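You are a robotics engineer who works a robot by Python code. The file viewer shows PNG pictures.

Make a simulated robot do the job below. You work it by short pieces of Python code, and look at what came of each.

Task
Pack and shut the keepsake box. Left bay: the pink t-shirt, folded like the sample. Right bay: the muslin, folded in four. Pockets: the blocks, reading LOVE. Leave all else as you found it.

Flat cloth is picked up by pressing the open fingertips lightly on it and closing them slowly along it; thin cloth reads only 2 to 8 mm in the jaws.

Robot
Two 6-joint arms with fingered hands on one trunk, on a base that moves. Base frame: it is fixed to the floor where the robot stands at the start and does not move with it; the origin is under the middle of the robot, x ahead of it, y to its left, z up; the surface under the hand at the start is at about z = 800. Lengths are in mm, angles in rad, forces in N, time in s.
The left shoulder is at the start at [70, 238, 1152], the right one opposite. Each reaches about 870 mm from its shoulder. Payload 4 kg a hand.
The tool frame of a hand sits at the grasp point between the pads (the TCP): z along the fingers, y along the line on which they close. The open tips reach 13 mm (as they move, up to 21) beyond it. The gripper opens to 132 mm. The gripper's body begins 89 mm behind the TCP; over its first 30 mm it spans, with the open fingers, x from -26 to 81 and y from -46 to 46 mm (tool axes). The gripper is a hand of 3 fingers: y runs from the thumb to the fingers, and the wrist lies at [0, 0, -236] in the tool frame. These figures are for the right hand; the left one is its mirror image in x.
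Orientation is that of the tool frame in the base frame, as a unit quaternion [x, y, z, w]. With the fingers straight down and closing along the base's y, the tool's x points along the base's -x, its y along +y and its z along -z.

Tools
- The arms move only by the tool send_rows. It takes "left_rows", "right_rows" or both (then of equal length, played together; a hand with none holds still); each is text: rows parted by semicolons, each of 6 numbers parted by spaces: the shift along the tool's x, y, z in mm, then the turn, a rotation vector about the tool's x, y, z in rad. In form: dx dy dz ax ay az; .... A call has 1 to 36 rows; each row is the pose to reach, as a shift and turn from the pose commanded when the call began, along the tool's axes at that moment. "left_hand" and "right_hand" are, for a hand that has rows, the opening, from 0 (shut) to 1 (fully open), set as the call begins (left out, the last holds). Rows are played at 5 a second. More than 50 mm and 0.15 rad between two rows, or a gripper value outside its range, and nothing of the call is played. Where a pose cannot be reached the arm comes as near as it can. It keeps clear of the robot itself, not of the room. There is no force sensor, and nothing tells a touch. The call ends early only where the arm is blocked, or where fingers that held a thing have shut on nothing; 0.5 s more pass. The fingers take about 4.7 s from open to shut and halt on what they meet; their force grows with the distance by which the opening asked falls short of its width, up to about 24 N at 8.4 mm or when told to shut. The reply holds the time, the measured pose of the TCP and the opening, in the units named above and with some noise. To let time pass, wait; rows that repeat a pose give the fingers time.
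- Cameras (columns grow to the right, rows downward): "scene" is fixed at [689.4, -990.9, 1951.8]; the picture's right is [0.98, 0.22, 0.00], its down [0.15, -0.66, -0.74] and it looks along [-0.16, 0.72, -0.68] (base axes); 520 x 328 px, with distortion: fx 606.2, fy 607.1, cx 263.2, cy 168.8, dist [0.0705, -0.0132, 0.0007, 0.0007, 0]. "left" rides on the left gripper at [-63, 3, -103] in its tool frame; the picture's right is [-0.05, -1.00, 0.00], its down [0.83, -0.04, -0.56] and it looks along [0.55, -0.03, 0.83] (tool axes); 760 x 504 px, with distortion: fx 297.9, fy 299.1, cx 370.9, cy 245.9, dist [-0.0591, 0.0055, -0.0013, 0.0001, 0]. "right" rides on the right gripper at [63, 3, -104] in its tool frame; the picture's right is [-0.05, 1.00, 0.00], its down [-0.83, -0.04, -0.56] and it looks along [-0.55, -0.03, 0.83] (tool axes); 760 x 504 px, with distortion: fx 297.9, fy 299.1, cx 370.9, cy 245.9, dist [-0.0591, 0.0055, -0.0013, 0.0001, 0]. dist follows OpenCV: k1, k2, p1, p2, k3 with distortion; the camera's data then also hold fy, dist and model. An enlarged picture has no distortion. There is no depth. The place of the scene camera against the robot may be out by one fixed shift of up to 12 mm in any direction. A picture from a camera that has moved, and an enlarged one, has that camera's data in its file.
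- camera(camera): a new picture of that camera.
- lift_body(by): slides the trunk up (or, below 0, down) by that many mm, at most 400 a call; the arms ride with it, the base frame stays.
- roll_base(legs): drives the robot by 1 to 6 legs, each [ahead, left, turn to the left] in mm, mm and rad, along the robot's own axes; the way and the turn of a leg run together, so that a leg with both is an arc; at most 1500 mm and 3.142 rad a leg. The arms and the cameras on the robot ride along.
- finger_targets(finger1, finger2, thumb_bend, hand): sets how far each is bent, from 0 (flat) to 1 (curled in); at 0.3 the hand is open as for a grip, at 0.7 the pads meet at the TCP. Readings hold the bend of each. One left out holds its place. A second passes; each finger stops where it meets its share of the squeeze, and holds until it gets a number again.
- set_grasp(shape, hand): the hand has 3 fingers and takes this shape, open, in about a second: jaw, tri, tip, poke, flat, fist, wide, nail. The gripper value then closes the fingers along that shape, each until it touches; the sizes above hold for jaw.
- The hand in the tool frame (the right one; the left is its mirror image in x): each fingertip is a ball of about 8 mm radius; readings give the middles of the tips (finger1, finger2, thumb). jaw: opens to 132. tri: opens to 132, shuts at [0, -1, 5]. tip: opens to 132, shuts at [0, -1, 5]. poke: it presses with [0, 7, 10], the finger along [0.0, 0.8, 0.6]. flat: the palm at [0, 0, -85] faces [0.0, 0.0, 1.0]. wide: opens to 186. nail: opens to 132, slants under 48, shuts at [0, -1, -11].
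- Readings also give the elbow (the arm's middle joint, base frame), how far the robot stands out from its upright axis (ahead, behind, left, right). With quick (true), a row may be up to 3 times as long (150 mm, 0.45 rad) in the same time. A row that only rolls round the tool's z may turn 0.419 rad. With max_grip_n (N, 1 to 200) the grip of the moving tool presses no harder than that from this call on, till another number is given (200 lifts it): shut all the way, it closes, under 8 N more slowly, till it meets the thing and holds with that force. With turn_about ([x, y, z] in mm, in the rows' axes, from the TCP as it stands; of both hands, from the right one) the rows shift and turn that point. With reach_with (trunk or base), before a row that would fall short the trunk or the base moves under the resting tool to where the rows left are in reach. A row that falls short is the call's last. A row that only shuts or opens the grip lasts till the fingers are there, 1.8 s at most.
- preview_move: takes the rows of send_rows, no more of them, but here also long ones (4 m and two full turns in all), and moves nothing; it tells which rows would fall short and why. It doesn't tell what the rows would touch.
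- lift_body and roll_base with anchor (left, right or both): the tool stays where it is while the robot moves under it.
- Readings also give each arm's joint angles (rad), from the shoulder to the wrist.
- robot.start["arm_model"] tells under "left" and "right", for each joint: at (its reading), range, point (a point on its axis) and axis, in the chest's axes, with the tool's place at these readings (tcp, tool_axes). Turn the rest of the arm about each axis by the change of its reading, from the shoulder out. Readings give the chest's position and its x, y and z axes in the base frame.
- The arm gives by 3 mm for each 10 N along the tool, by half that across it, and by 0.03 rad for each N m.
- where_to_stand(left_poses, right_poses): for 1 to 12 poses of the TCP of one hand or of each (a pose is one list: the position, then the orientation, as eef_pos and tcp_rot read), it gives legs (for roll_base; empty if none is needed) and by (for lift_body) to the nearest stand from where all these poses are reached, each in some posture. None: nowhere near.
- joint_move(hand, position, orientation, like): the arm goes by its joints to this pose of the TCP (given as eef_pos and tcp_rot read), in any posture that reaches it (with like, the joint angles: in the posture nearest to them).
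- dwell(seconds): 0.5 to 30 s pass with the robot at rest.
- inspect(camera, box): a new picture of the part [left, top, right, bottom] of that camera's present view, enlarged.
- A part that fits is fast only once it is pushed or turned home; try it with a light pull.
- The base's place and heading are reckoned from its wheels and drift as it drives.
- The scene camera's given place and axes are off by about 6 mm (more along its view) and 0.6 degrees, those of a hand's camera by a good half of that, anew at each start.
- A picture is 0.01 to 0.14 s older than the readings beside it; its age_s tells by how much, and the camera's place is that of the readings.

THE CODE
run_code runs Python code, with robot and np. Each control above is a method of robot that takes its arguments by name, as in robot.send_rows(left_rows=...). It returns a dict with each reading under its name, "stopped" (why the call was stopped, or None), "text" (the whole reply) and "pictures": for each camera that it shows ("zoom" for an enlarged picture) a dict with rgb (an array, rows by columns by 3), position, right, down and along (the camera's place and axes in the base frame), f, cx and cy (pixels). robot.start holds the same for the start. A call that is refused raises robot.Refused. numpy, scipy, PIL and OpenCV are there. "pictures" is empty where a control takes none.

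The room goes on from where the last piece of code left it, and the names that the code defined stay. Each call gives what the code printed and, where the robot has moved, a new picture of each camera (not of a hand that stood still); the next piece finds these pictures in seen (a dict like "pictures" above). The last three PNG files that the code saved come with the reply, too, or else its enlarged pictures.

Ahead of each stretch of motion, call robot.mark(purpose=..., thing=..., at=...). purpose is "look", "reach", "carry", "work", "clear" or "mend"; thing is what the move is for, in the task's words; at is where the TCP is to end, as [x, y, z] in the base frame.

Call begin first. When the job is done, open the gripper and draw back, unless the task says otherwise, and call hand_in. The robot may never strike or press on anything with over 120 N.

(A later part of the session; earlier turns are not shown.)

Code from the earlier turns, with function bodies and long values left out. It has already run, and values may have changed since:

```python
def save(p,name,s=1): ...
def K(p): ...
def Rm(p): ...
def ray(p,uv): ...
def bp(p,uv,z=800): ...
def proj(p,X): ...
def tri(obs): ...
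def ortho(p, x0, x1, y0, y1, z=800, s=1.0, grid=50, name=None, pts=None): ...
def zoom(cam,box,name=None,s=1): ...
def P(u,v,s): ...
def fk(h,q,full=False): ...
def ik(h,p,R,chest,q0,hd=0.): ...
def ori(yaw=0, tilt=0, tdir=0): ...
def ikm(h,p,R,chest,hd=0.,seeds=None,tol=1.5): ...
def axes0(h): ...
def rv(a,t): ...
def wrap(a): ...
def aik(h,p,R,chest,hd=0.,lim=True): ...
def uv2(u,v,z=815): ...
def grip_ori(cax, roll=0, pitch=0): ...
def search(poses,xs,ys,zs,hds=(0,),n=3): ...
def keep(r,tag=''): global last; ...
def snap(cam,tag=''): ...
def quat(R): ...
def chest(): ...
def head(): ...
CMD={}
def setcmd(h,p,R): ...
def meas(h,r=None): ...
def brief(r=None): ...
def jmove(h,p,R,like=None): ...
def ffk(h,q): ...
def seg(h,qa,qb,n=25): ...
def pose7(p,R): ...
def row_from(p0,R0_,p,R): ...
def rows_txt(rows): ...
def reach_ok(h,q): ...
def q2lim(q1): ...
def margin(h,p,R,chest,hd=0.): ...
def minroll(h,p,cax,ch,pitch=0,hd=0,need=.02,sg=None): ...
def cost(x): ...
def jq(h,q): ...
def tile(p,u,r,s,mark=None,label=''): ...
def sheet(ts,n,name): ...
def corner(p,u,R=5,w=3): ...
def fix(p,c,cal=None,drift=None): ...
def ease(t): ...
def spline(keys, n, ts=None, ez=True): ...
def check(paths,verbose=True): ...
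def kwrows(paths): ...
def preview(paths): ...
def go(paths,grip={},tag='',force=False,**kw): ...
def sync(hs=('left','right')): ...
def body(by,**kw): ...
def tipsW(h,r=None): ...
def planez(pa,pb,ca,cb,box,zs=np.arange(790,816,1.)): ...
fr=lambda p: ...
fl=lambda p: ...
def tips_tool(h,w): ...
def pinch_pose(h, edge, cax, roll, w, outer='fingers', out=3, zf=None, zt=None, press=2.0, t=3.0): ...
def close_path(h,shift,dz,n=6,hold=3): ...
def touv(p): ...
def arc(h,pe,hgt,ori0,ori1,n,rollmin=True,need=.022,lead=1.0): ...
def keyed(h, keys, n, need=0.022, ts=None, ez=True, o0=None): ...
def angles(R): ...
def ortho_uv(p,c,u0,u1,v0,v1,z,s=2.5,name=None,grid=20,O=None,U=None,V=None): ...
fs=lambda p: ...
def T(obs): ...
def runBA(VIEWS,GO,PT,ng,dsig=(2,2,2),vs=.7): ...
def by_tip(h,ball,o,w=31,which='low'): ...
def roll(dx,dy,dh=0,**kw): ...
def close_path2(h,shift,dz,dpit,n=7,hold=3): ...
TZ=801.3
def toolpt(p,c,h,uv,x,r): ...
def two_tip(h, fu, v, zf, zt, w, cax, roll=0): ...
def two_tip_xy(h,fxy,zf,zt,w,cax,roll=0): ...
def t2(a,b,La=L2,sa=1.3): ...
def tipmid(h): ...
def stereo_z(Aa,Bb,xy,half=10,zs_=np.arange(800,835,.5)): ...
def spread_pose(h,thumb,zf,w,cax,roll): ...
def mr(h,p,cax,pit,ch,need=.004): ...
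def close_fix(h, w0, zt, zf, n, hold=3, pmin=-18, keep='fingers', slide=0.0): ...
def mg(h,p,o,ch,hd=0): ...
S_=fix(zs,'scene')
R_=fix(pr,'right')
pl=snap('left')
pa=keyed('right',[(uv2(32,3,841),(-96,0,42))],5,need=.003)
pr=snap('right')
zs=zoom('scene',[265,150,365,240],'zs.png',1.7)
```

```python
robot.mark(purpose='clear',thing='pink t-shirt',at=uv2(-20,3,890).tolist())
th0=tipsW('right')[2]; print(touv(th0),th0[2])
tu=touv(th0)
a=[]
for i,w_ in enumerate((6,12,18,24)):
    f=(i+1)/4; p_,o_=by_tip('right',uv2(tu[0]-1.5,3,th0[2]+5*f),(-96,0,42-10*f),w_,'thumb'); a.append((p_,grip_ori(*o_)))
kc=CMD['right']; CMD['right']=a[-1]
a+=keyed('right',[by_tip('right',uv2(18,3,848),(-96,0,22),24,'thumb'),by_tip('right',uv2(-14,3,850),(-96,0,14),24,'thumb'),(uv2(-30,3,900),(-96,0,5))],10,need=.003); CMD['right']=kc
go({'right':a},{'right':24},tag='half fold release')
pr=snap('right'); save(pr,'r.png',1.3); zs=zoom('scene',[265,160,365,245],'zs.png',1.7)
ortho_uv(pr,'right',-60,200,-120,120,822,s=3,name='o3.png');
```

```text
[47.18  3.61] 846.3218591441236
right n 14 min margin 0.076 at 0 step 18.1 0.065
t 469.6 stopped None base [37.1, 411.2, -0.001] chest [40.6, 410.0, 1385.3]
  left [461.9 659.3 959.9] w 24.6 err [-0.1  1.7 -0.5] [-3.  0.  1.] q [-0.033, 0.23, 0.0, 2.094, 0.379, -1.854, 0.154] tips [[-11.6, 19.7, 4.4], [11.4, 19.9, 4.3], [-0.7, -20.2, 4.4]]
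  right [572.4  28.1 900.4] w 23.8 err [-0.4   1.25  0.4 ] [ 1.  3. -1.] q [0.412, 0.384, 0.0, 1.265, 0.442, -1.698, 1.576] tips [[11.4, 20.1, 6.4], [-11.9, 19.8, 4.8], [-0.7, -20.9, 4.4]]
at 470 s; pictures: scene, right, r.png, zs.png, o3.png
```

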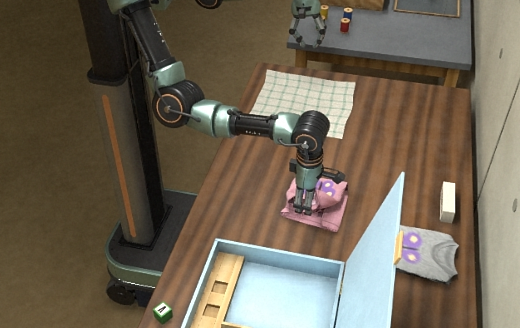

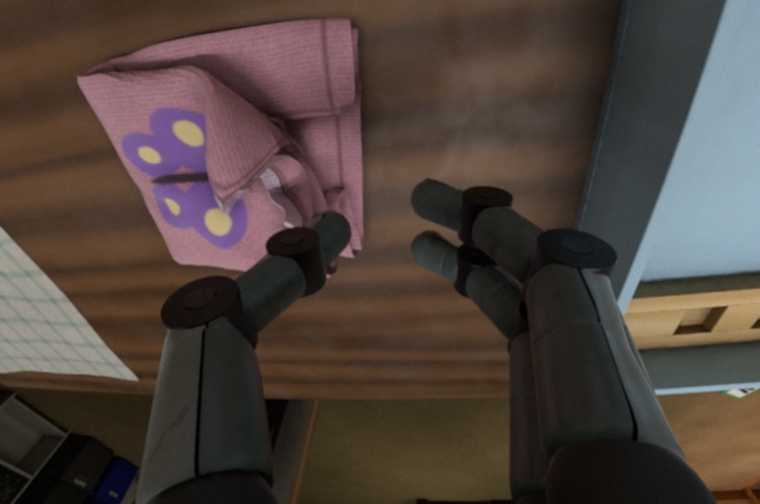

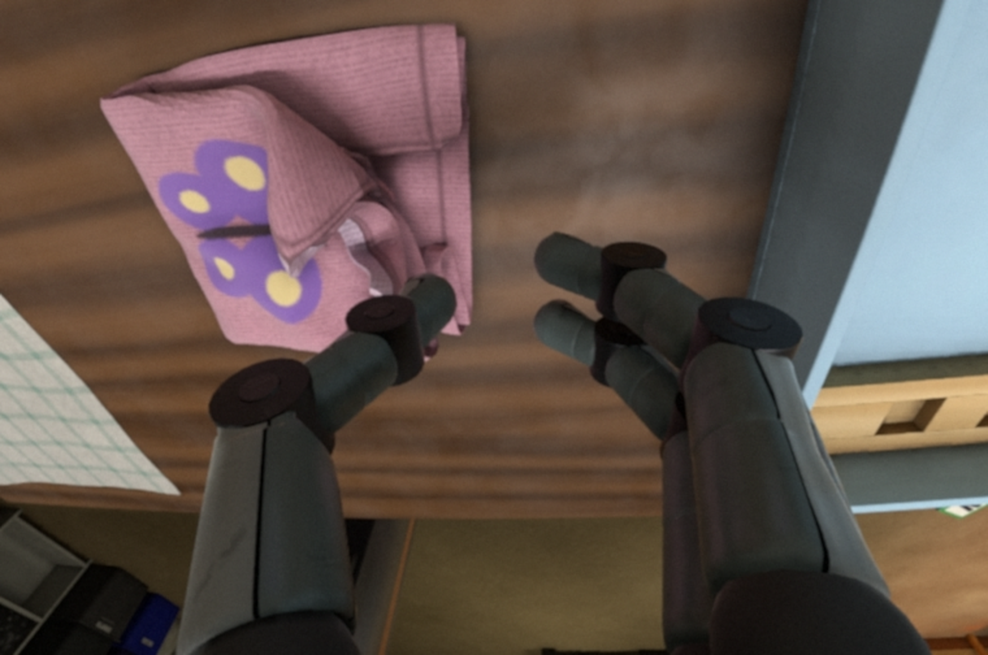

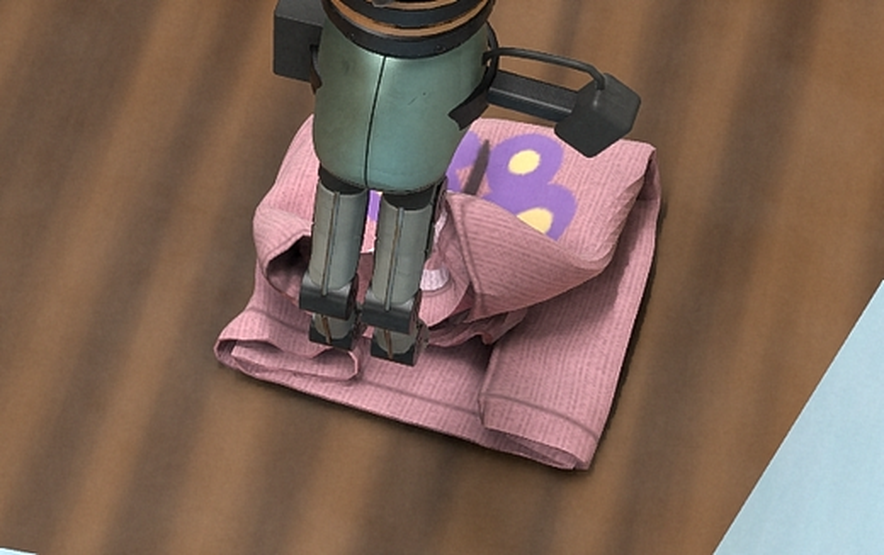

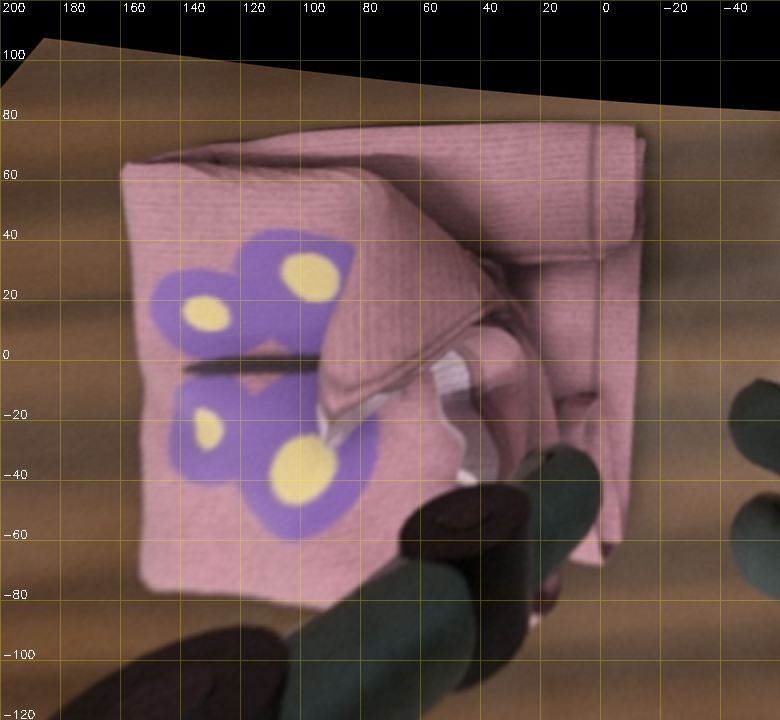

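```python
zr=zoom('right',[150,60,380,290],'zr.png',1.4); zs=zoom('scene',[280,180,345,228],'zs.png',1.8)
```

```text
at 470 s; pictures: zr.png, zs.png
```

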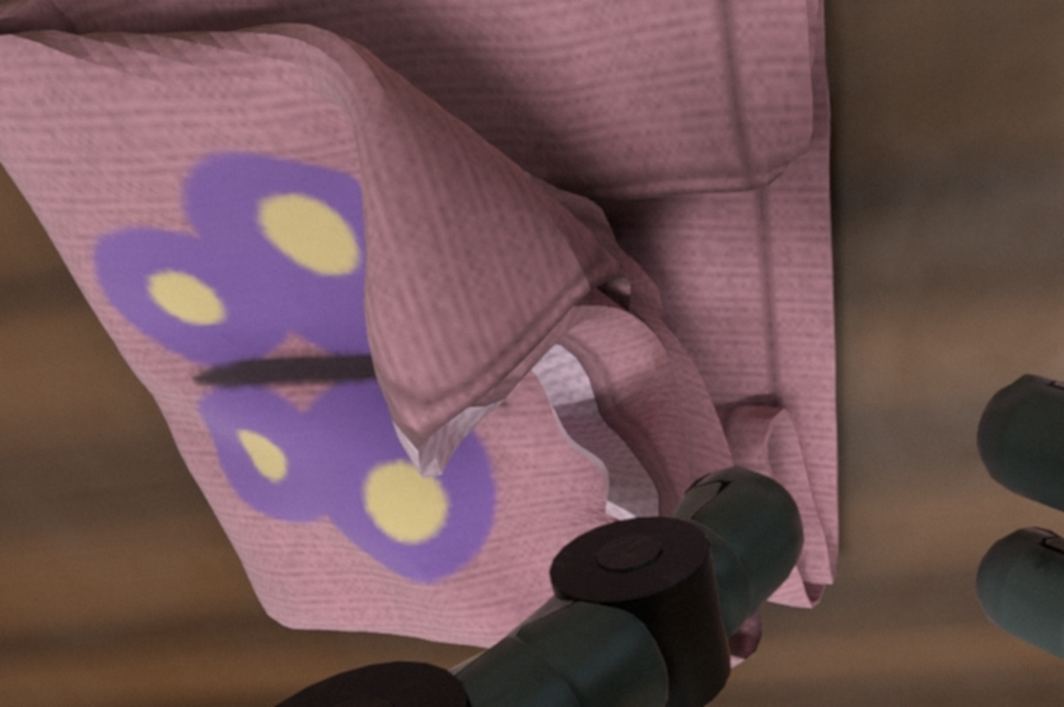

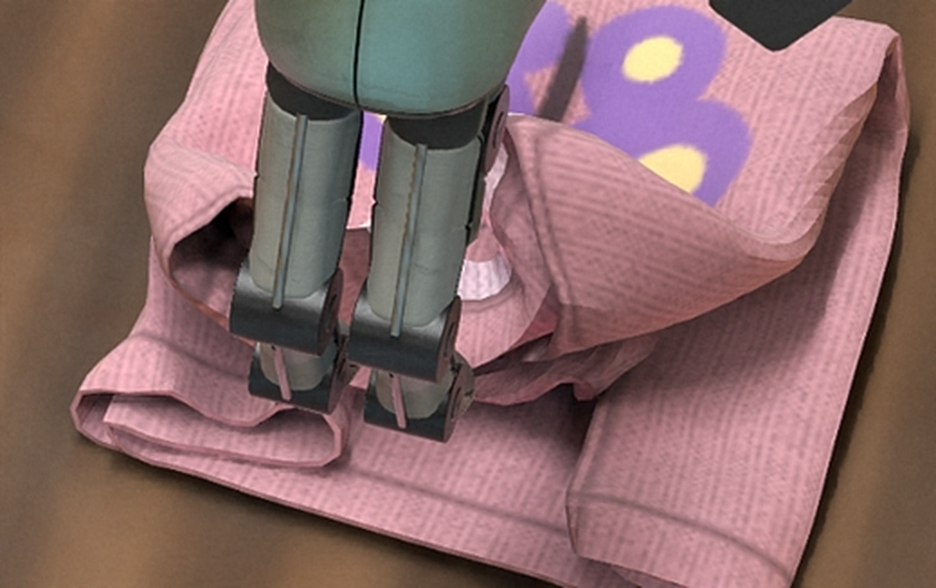

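```python
R_=fix(zr,'right');S_=fix(zs,'scene')
for k,(a,b) in {'far sh tip':((415,438),(507,115)),'yellow upper far':((308,233),(668,178)),'yellow lower far':((186,297),(653,59)),'body top':((197,377),(584,18)),'band':((560,350),(503,280)),'seam kink':((585,290),(565,310)),'corner':((345,50),(805,250))}.items():
    print(k,T([(R_,P(*a,1.4)),(S_,P(*b,1.8))]))
```

```text
far sh tip (array([ 69.6,  -6.2, 852.7]), array([1.6, 1.6]))
yellow upper far (array([104.9,  23.9, 811.3]), array([1.6, 1.6]))
yellow lower far (array([159.7,   6.6, 792. ]), array([0.7, 0.7]))
body top (array([153.3,  -9. , 806.3]), array([0.1, 0.1]))
band (array([ 46.5,   1.6, 828. ]), array([1.8, 1.8]))
seam kink (array([ 33. ,  17.7, 838.5]), array([1.2, 1.2]))
corner (array([ 60.9,  60.4, 844.7]), array([0.3, 0.3]))
at 470 s; pictures: none, as the robot has not moved
```

```python
robot.mark(purpose='work',thing='pink t-shirt',at=uv2(-25,75,880).tolist())
w=56; o=(-62,0,-16)
ks=[by_tip('right',uv2(u,v,z),oo,w,'thumb') for u,v,z,oo in [(85,-18,888,(-70,0,-12)),(98,-22,858,o),(92,-16,840,o),(66,8,842,o),(42,30,851,o),(10,52,847,o),(-10,62,868,o)]]
pa=keyed('right',ks,24,need=.003,ts=[0,.3,.42,.5,.63,.76,.9,1])
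go({'right':pa},{'right':w},tag='brush far shoulder')
pr=snap('right'); zs=zoom('scene',[270,170,360,240],'zs.png',1.8)
ortho_uv(pr,'right',-60,200,-120,120,822,s=3,name='o3.png');
```

```text
right n 24 min margin 0.147 at 10 step 17.1 0.083
t 474.8 stopped None base [37.1, 411.2, -0.001] chest [40.9, 410.1, 1385.3]
  left [461.9 659.4 959.9] w 24.6 err [-0.1  1.8 -0.5] [-3.  0.  1.] q [-0.033, 0.23, 0.0, 2.094, 0.379, -1.854, 0.154] tips [[-11.6, 19.7, 4.4], [11.4, 19.9, 4.3], [-0.7, -20.2, 4.4]]
  right [649.8  11.5 882.8] w 55.4 err [-0.19  1.85  0.52] [-4. -2. -1.] q [0.571, 0.204, 0.0, 1.002, -0.065, -1.422, 0.993] tips [[11.8, 36.2, 6.4], [-11.9, 36.3, 4.5], [-0.1, -37.0, 3.9]]
at 475 s; pictures: scene, right, zs.png, o3.png
```

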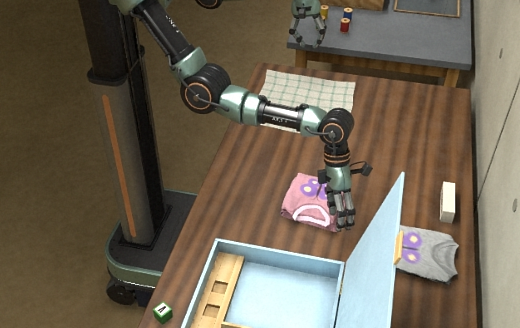

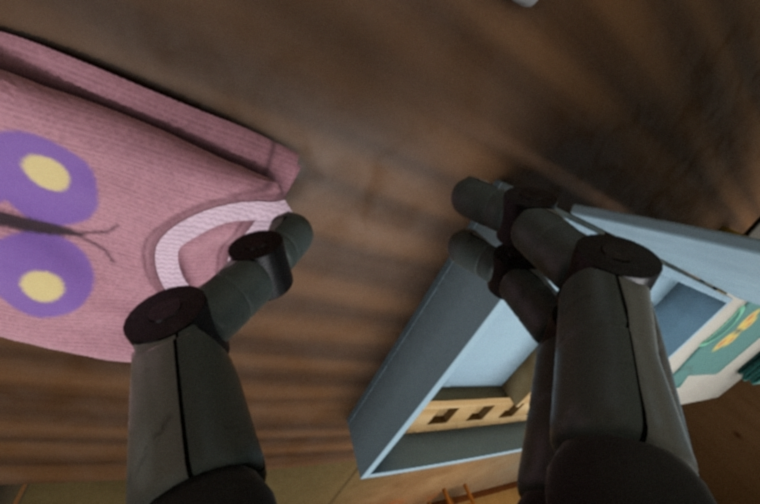

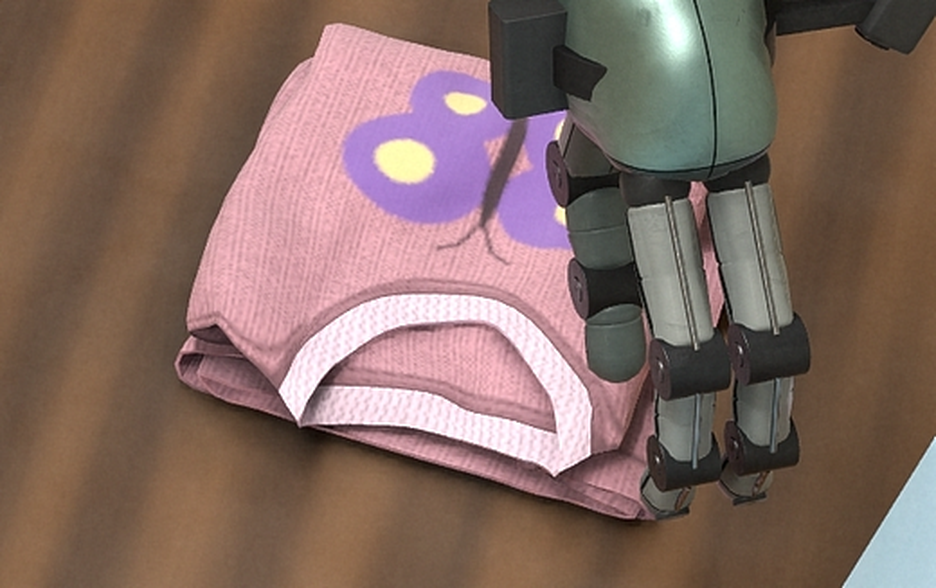

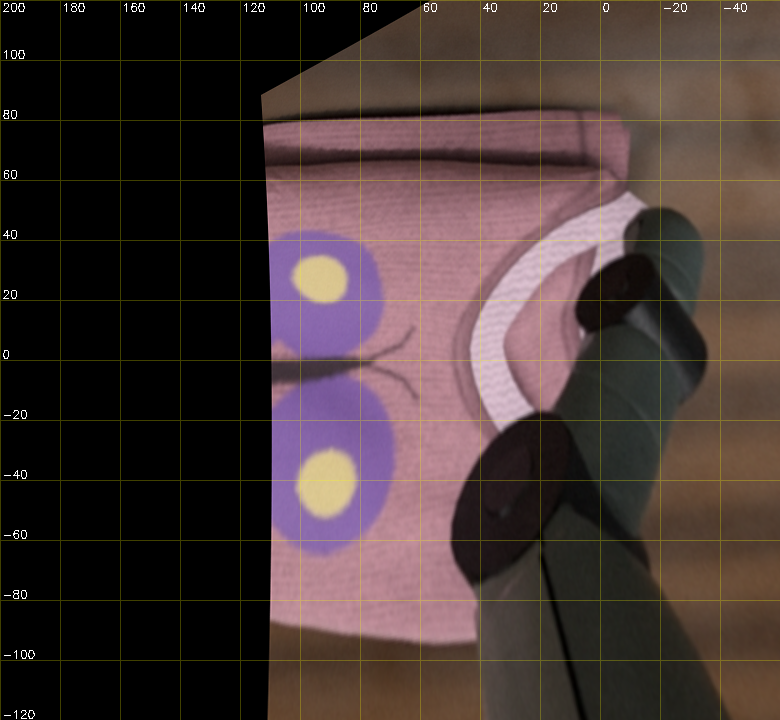

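```python
robot.mark(purpose='reach',thing='pink t-shirt',at=[530,100,885])
pa=keyed('right',[((610,120,905),(-35,0,-16)),((545,215,900),(-6,3,-16))],10,need=.003)
go({'right':pa},tag='over near edge')
roll(50,-130)
pr=snap('right'); zs=zoom('scene',[270,160,365,240],'zs.png',1.8)
ortho_uv(pr,'right',-50,190,-120,120,825,s=3,name='o3.png');
```

```text
right n 10 min margin 0.033 at 9 step 30.5 0.132
t 477.3 stopped None base [37.1, 411.2, -0.001] chest [40.1, 410.9, 1385.3]
  left [462.  659.9 959.7] w 24.6 err [ 0.   2.3 -0.7] [-3.  0.  1.] q [-0.031, 0.23, 0.0, 2.093, 0.379, -1.854, 0.152] tips [[-11.6, 19.7, 4.4], [11.4, 19.9, 4.3], [-0.7, -20.2, 4.4]]
  right [544.6 217.3 900.7] w 55.4 err [-0.4  2.3  0.7] [-7. -0. -4.] q [0.084, -0.136, 0.0, 1.763, -0.119, -1.559, 0.079] tips [[11.8, 36.2, 6.4], [-11.9, 36.3, 4.5], [-0.1, -37.0, 3.9]]
t 479.2 stopped None base [88.2, 279.1, 0.005] chest [90.2, 280.0, 1385.3]
  left [511.7 529.  959.8] w 24.6 err [0. 0. 0.] [0. 0. 0.] q [-0.031, 0.229, 0.0, 2.093, 0.379, -1.854, 0.152] tips [[-11.6, 19.7, 4.4], [11.4, 19.9, 4.3], [-0.7, -20.2, 4.4]]
  right [594.5  86.4 900.6] w 55.4 err [0. 0. 0.] [0. 0. 0.] q [0.084, -0.134, 0.0, 1.763, -0.113, -1.56, 0.073] tips [[11.8, 36.2, 6.4], [-11.9, 36.3, 4.5], [-0.1, -37.0, 3.9]]
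at 479 s; pictures: scene, right, left, zs.png, o3.png
```

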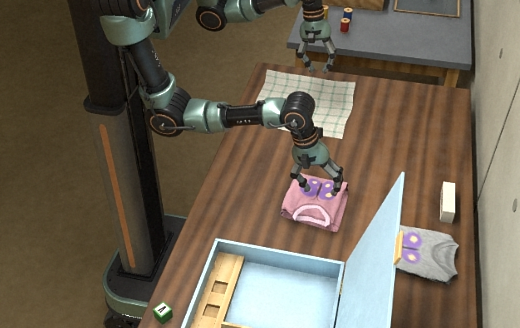

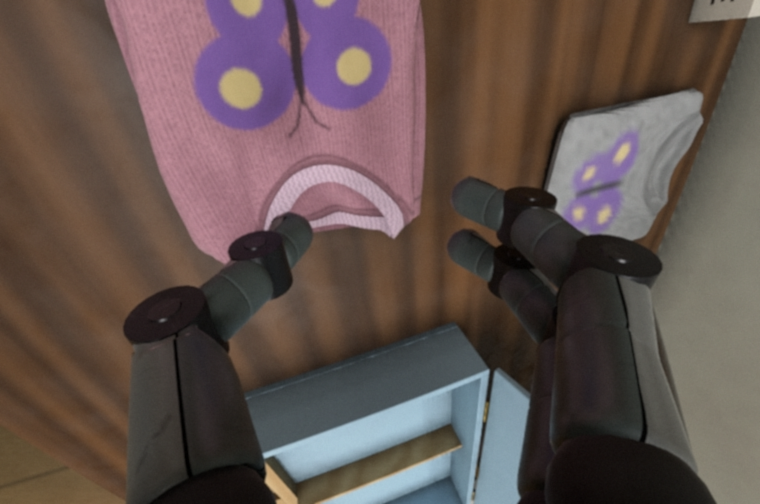

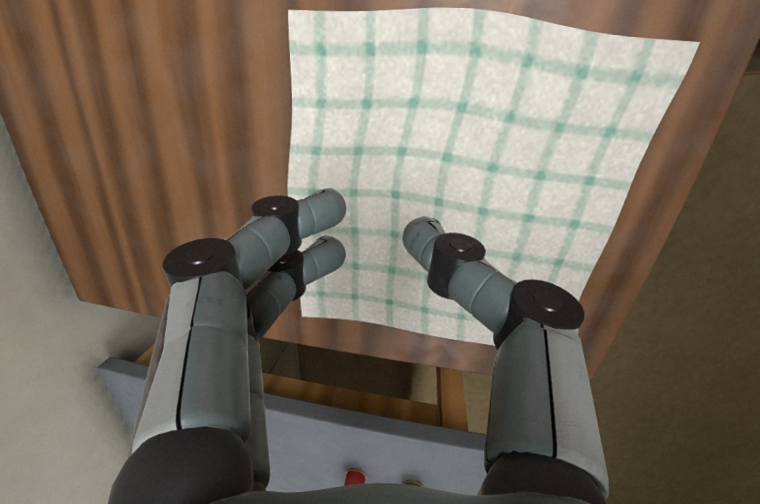

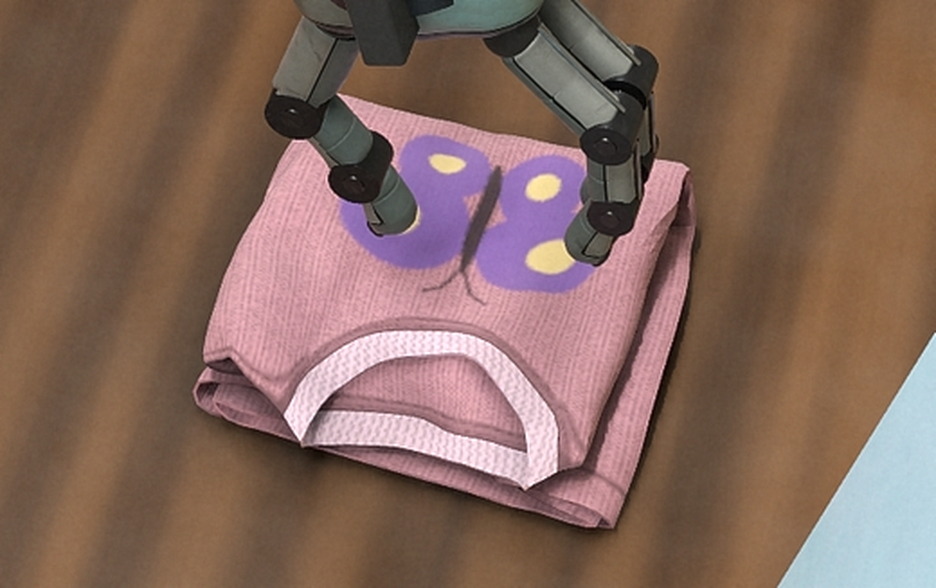

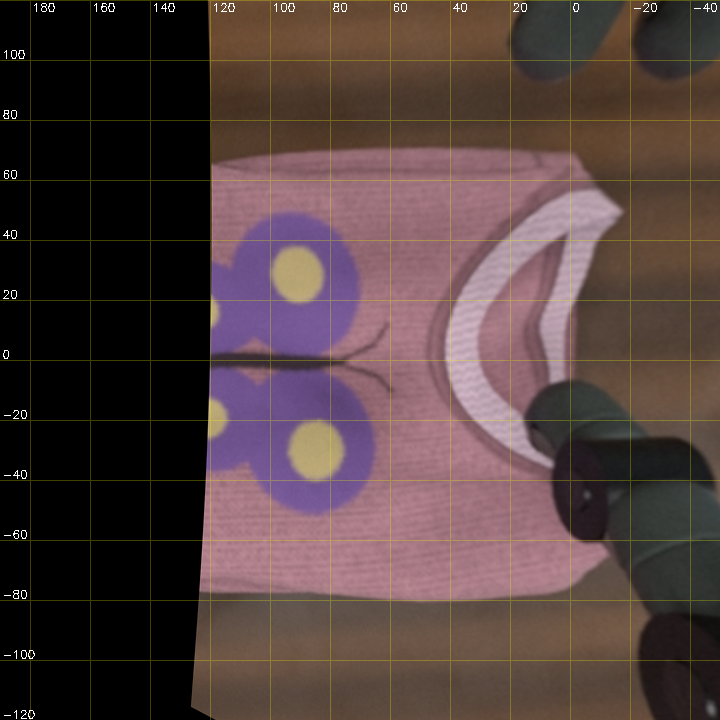

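```python
w=42
pF,RF,pitF=pinch_pose('right',uv2(-20,48)[:2],84,0,w,outer='thumb',out=7,zf=TZ+10.5,zt=TZ,press=2.3); oF=(84,0,pitF)
print(pF,pitF,margin('right',pF,RF,chest(),head())[0],[np.r_[touv(t),t[2]].round(1) for t in pF+tips_tool('right',w)@RF.T])
robot.mark(purpose='reach',thing='pink t-shirt',at=pF.tolist())
pa=keyed('right',[((612,60,895),(45,0,-13)),(pF+[0,-3,42],oF)],15,need=.003)
go({'right':pa},{'right':w},tag='over F')
pr=snap('right'); zs=zoom('scene',[270,160,365,240],'zs.png',1.8)
ortho_uv(pr,'right',-50,190,-60,120,820,s=3,name='o3.png');
```

```text
[620.93  54.08 816.79] -10.899999999999729 0.236 [array([ 31.8,  35.9, 817.5]), array([ 31.8,  59.9, 817.5]), array([-27.,  48., 807.])]
right n 15 min margin 0.051 at 0 step 6.7 0.14
t 482.7 stopped None base [88.1, 279.2, 0.005] chest [90.8, 279.5, 1385.3]
  left [511.8 528.9 959.7] w 24.6 err [ 0.1 -0.1 -0.1] [0. 0. 0.] q [-0.033, 0.23, 0.0, 2.094, 0.379, -1.854, 0.154] tips [[-11.6, 19.7, 4.4], [11.4, 19.9, 4.3], [-0.7, -20.2, 4.4]]
  right [621.   50.9 858.5] w 41.0 err [ 0.07 -0.18 -0.29] [1. 4. 1.] q [0.358, 0.086, 0.0, 1.292, 0.271, -1.634, -1.473] tips [[12.2, 29.0, 5.7], [-12.3, 29.1, 4.3], [0.0, -29.7, 3.5]]
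at 483 s; pictures: scene, right, zs.png, o3.png
```

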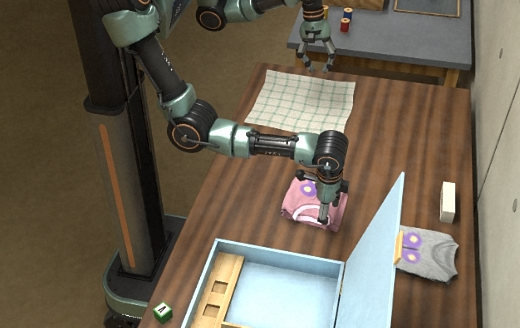

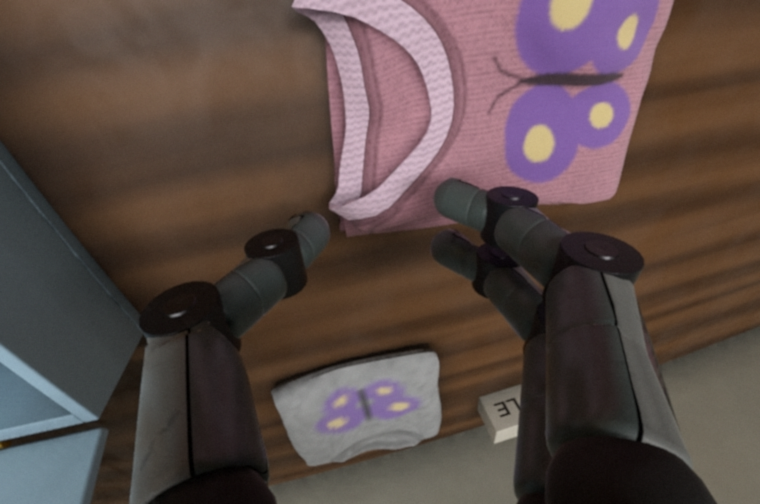

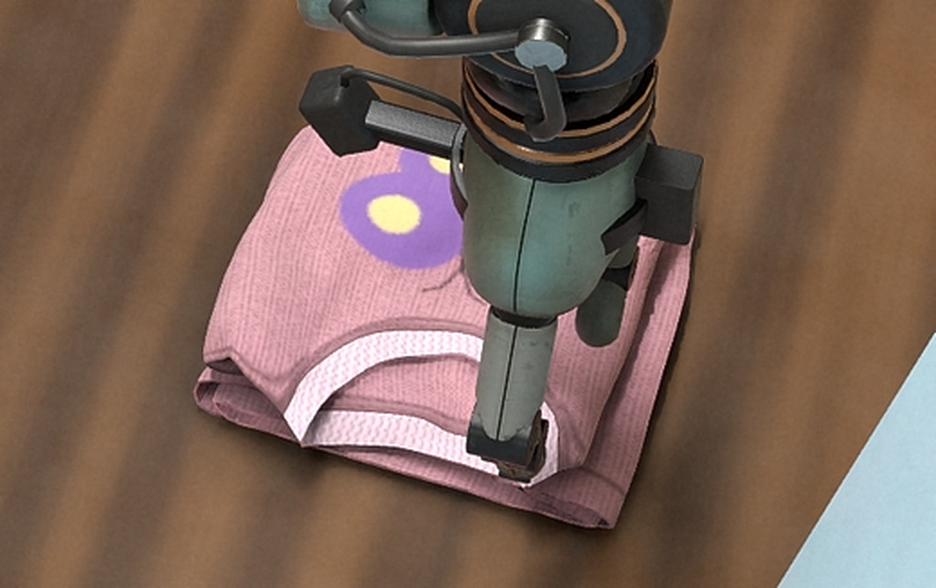

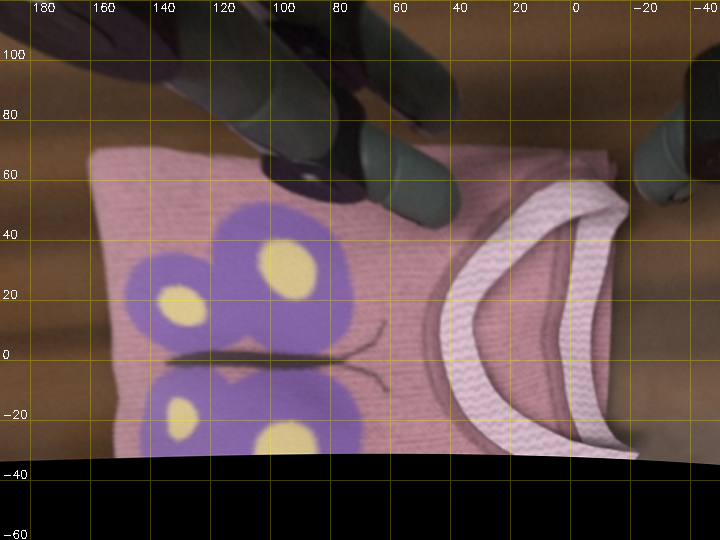

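```python
pF,RF,pitF=pinch_pose('right',uv2(-21,49)[:2],84,0,w,outer='thumb',out=7,zf=TZ+10.5,zt=TZ,press=2.3); oF=(84,0,pitF)
go({'right':keyed('right',[(pF+[0,-1,9],oF),(pF,oF)],5,need=None,ts=[0,.62,1])},tag='on F')
print([np.r_[touv(t),t[2]].round(1) for t in tipsW('right')])
zoom('right',[230,110,530,330],'zr0.png',1.2); zoom('scene',[305,195,360,238],'zs.png',1.7);
```

```text
right n 5 min margin 0.235 at 4 step 13.2 0.0
t 483.9 stopped None base [88.1, 279.1, 0.003] chest [88.6, 279.9, 1385.5]
  left [510.6 529.1 960.1] w 24.6 err [-1.1  0.1  0.3] [0. 0. 0.] q [-0.033, 0.23, 0.0, 2.093, 0.379, -1.852, 0.152] tips [[-11.6, 19.7, 4.4], [11.4, 19.9, 4.3], [-0.7, -20.2, 4.4]]
  right [622.1  52.1 819.8] w 41.3 err [ 0.28 -0.88  3.01] [-6.  2. -2.] q [0.377, 0.072, 0.0, 1.138, 0.253, -1.503, -1.503] tips [[12.2, 29.0, 5.7], [-12.3, 29.1, 4.3], [0.4, -29.4, 4.8]]
[array([ 29.9,  37.1, 819.5]), array([ 29.7,  61.7, 820.9]), array([-27.7,  48.9, 809.7])]
at 484 s; pictures: scene, right, zr0.png, zs.png
```

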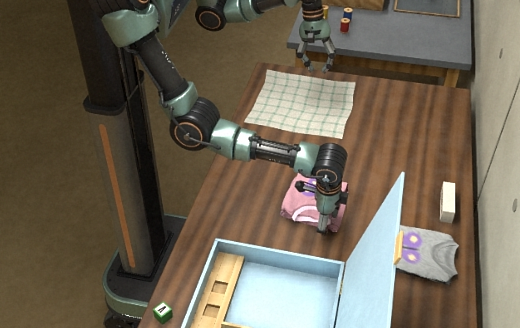

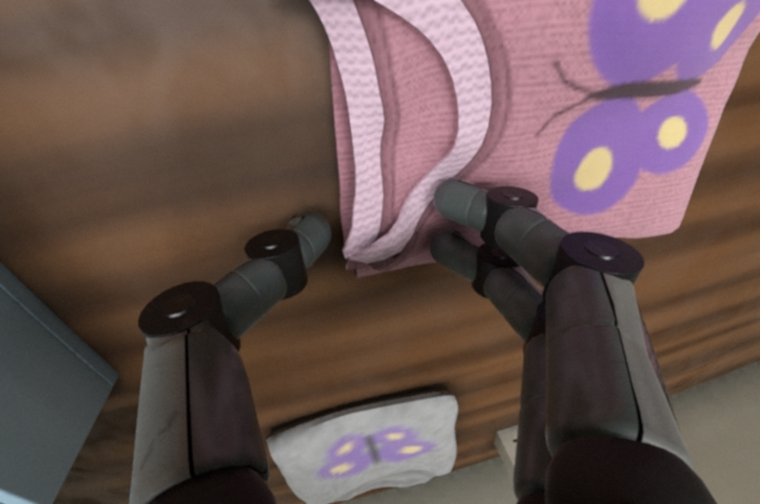

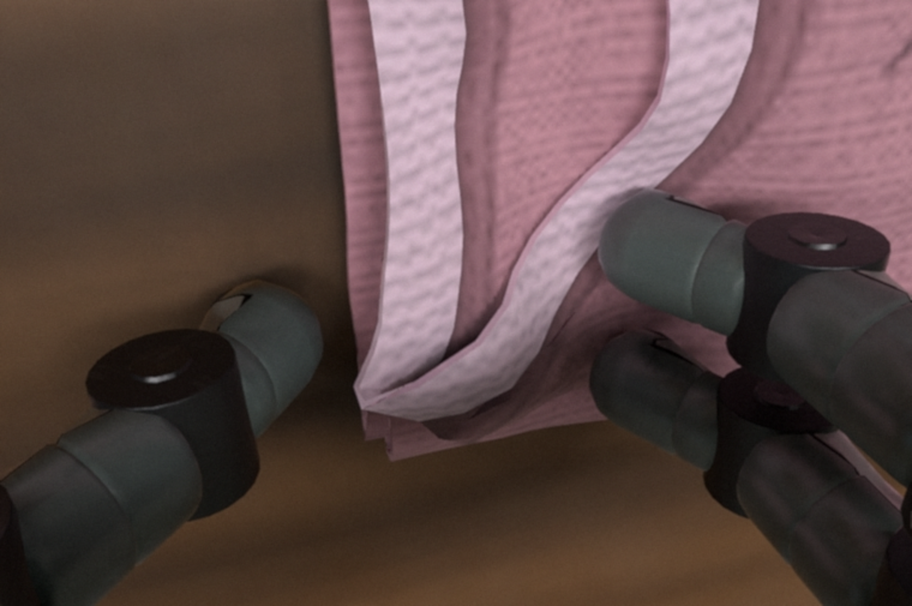

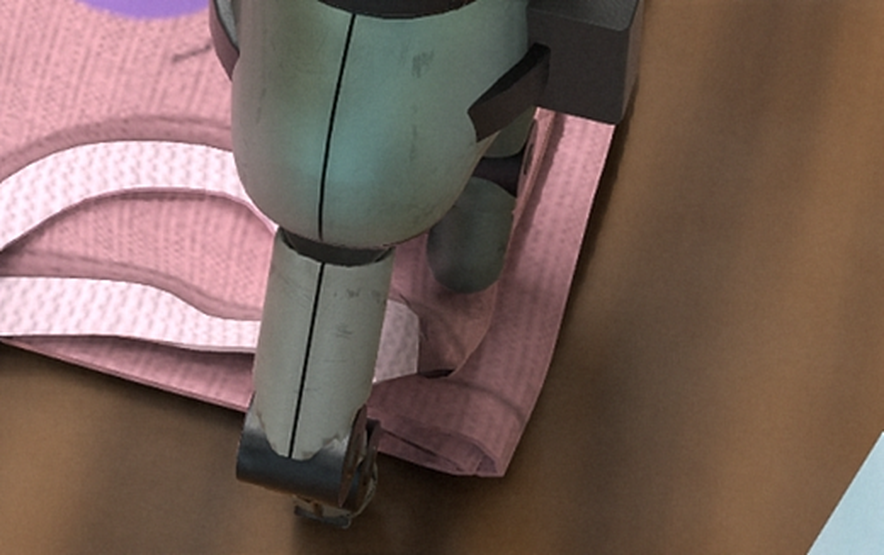

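```python
go({'right':close_fix('right',42,807.3,815.8,8,hold=3,pmin=-24)},{'right':0},tag='pinch F')
print([np.r_[touv(t),t[2]].round(1) for t in tipsW('right')])
zoom('right',[230,110,530,330],'zr0.png',1.2); zoom('scene',[280,175,360,238],'zs.png',1.7);
```

```text
right n 11 min margin 0.208 at 7 step 2.6 0.066
t 486.4 stopped None base [88.1, 279.2, 0.005] chest [89.8, 279.8, 1385.3]
  left [511.7 529.1 959.9] w 24.6 err [0.  0.1 0.1] [0. 0. 0.] q [-0.031, 0.23, 0.0, 2.093, 0.379, -1.854, 0.152] tips [[-11.6, 19.7, 4.4], [11.4, 19.9, 4.3], [-0.7, -20.2, 4.4]]
  right [625.8  71.8 819. ] w 2.7 err [ 1.98 -0.27  3.07] [ 2. -7.  3.] q [0.379, 0.136, 0.0, 1.072, 0.553, -1.442, -1.588] tips [[12.4, 6.8, 4.7], [-12.1, 8.1, 5.3], [-0.4, -10.4, 2.5]]
[array([ 28.4,  38.5, 817.4]), array([ 29.9,  63. , 817.6]), array([ 11.9,  51.4, 812.5])]
at 487 s; pictures: scene, right, zr0.png, zs.png
```

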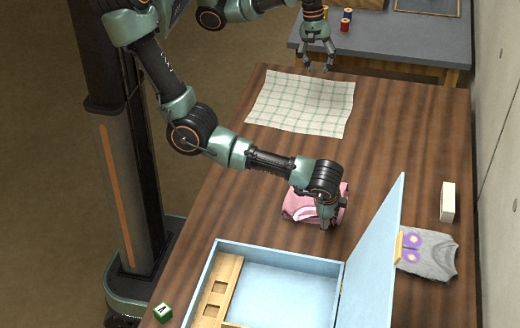

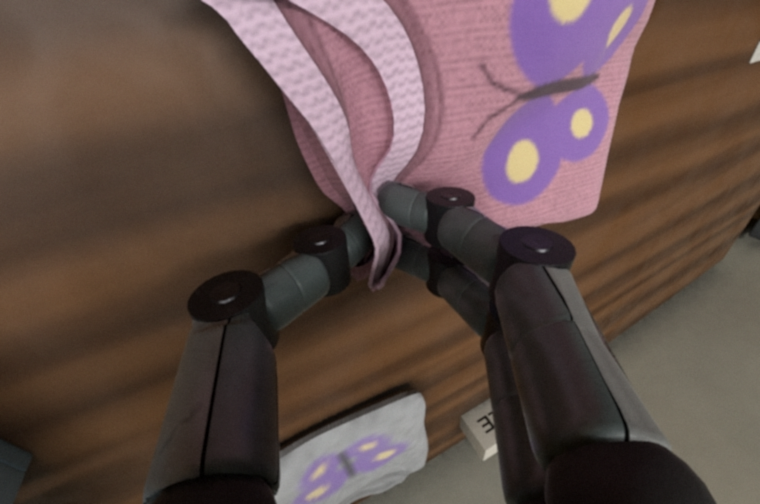

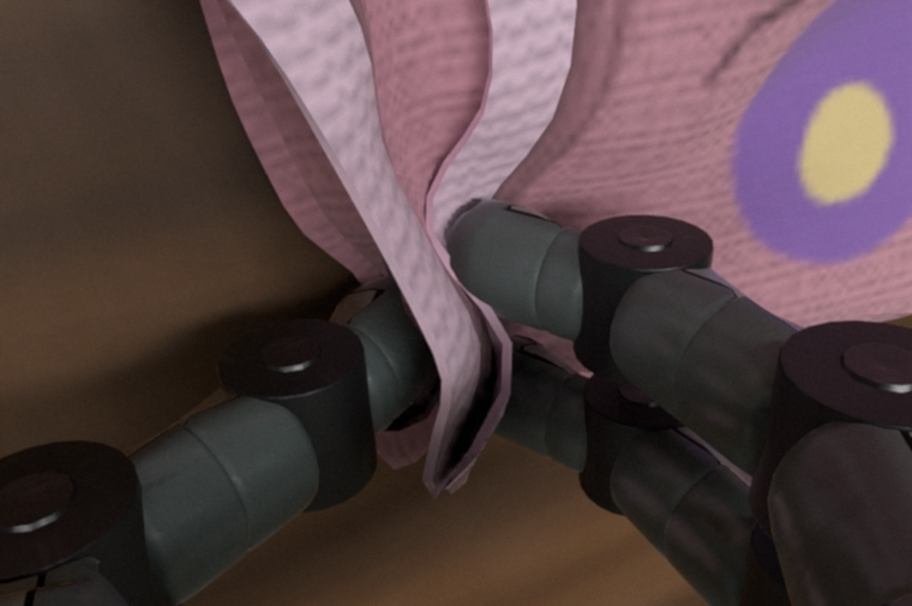

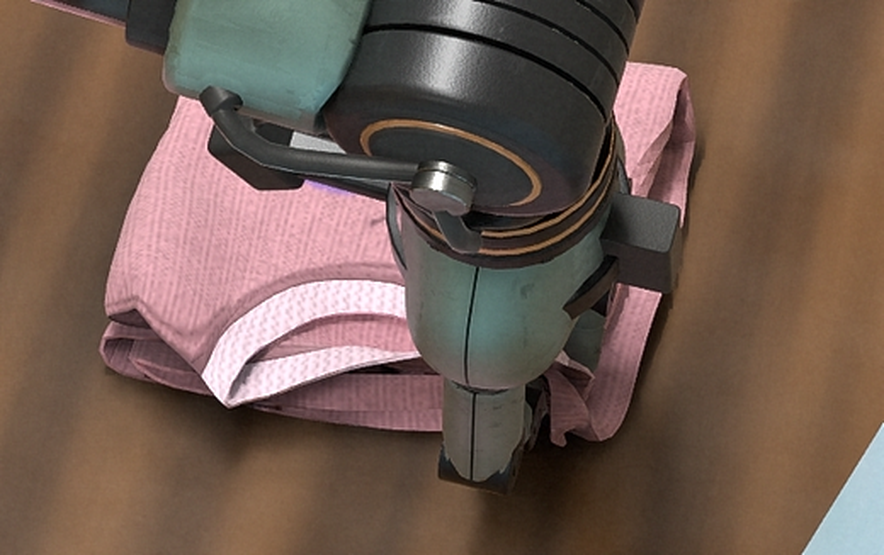

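```python
robot.mark(purpose='carry',thing='pink t-shirt',at=[465,0,830])
def swing(F,C,dth,bias=25,c=60.,n=200):
    F=np.array(F,float);C=np.array(C,float);r=F-C;th=0;out=[(F.copy(),0.)];sg=np.sign(dth)
    while abs(th)<abs(np.radians(dth)):
        a=np.arctan2(r[1],r[0])+sg*np.radians(90-bias); v=np.array([np.cos(a),np.sin(a)])
        om=(r[0]*v[1]-r[1]*v[0])/(c*c+r@r); F=F+v; th+=om
        r=np.array([[np.cos(om),-np.sin(om)],[np.sin(om),np.cos(om)]])@r; out.append((F.copy(),np.degrees(th)))
    return out,F-r
p0=CMD['right'][0]
sw,Cf=swing(p0[:2]+[1,2],uv2(72,-2)[:2],-84,bias=22)
print(len(sw),sw[-1],Cf)
def swrow(f,z,pit=-22,rl=0):
    q,th=sw[int(round(f*(len(sw)-1)))]; return (np.r_[q,z],grip_ori(84+th,rl,pit))
pa=[(p0+[0,0,5],CMD['right'][1]),(p0+[0,-1,9],grip_ori(84,0,-23))]+[swrow(f,826) for f in (.02,.06,.12,.19,.26,.33,.40,.46,.5)]
go({'right':pa},tag='swing 1')
zoom('scene',[250,165,370,255],'zs.png',1.8);
```

```text
194 (array([459.65,  12.93]), np.float64(-84.12015488003557)) [509.37  64.48]
right n 11 min margin 0.218 at 0 step 14.0 0.106
t 489.3 stopped None base [88.1, 279.2, 0.005] chest [89.5, 279.4, 1385.4]
  left [511.6 528.8 960. ] w 24.6 err [-0.1 -0.2  0.2] [0. 0. 0.] q [-0.031, 0.229, 0.0, 2.091, 0.379, -1.854, 0.152] tips [[-11.6, 19.7, 4.4], [11.4, 19.9, 4.3], [-0.7, -20.2, 4.4]]
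  right [554.5  11.9 826.2] w 2.7 err [ 0.04 -0.02  0.2 ] [-4. -1.  4.] q [-0.052, 0.272, 0.0, 1.623, 0.531, -1.283, -0.763] tips [[12.2, 6.0, 5.0], [-12.1, 8.1, 5.3], [0.8, -9.3, 2.5]]
at 489 s; pictures: scene, right, zs.png
```

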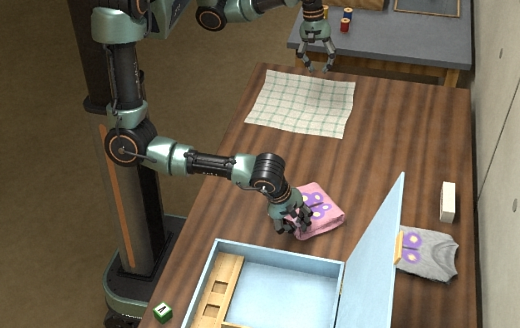

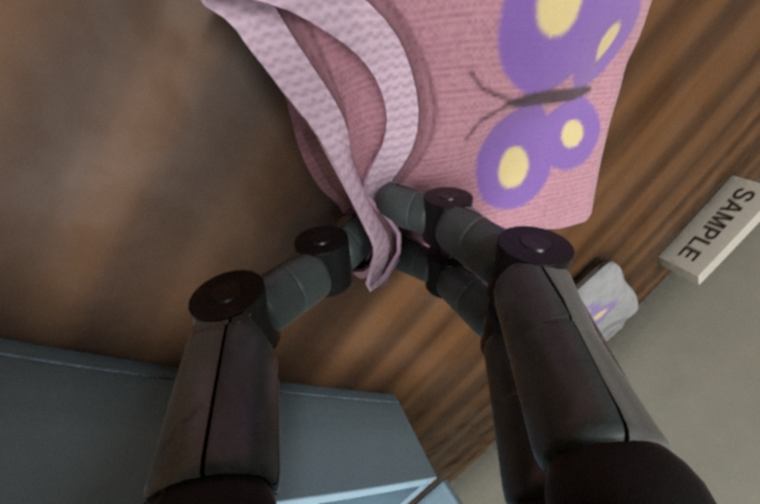

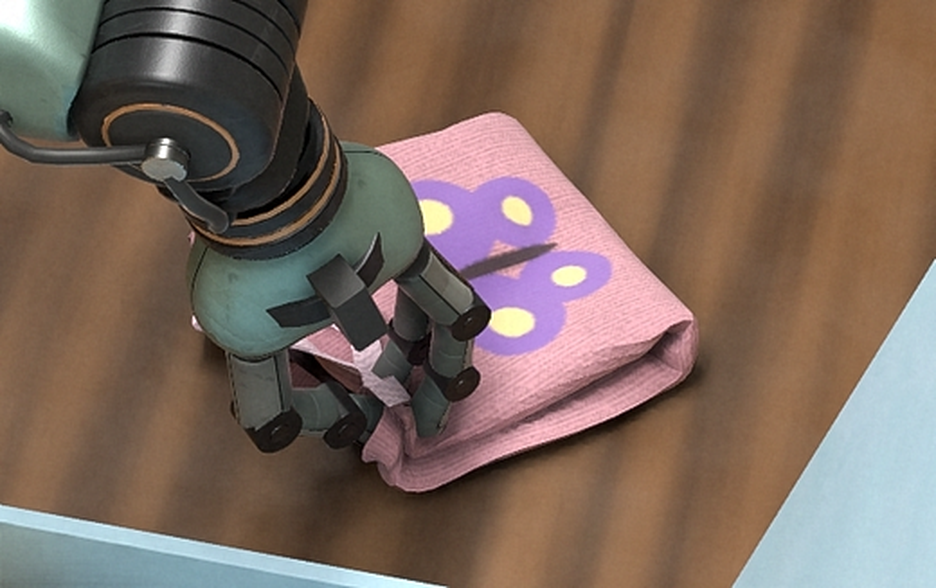

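```python
for bx,cz in ((20,1485),(50,1485),(0,1440)):
  for by in (-5,5,15,25):
    ch=(bx,by,cz); print(ch,mr('right',(460,13,832),0,-20,ch),mr('left',(450,120,817),0,-14,ch),mr('left',(465,120,817),0,-24,ch))
fs_=np.linspace(.5,1,13)[1:]
pa=[swrow(f,826+7*g,-22+2*g,37*g) for f,g in zip(fs_,ease(np.linspace(0,1,13)[1:]))]
print(check({'right':pa}))
```

```text
(20, -5, 1485) None 11 12
(20, 5, 1485) 44 14 14
(20, 15, 1485) 42 16 16
(20, 25, 1485) 39 18 19
(50, -5, 1485) None 13 13
(50, 5, 1485) None 15 15
(50, 15, 1485) 43 17 17
(50, 25, 1485) 41 20 20
(0, -5, 1440) None 13 13
(0, 5, 1440) None 15 16
(0, 15, 1440) 44 18 18
(0, 25, 1440) 41 20 20
right n 12 min margin 0.371 at 8 step 9.0 0.084
True
at 489 s; pictures: none, as the robot has not moved
```

```python
pa=[swrow(f,826+8*g,-22+2*g,43*g) for f,g in zip(fs_,.5*np.linspace(0,1,13)[1:]+.5*ease(np.linspace(0,1,13)[1:]))]
go({'right':pa},tag='swing 2')
pr=snap('right'); zs=zoom('scene',[240,165,360,255],'zs.png',1.8)
ortho(fix(pr,'right'),400,640,-50,180,z=822,s=3,grid=20,name='o3.png');
```

```text
right n 12 min margin 0.354 at 9 step 9.0 0.081
t 492.3 stopped None base [88.1, 279.2, 0.005] chest [89.2, 278.7, 1385.3]
  left [511.6 528.4 960. ] w 24.6 err [-0.1 -0.6  0.2] [0. 0. 0.] q [-0.03, 0.229, 0.0, 2.091, 0.377, -1.854, 0.152] tips [[-11.6, 19.7, 4.4], [11.4, 19.9, 4.3], [-0.7, -20.2, 4.4]]
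  right [459.5  12.2 834.2] w 2.7 err [-0.15 -0.73  0.2 ] [-4.  1.  0.] q [-0.304, 0.569, 0.0, 1.56, 1.436, -1.105, -0.489] tips [[12.2, 6.0, 5.0], [-12.1, 8.1, 5.3], [0.2, -8.6, 1.9]]
at 492 s; pictures: scene, right, zs.png, o3.png
```

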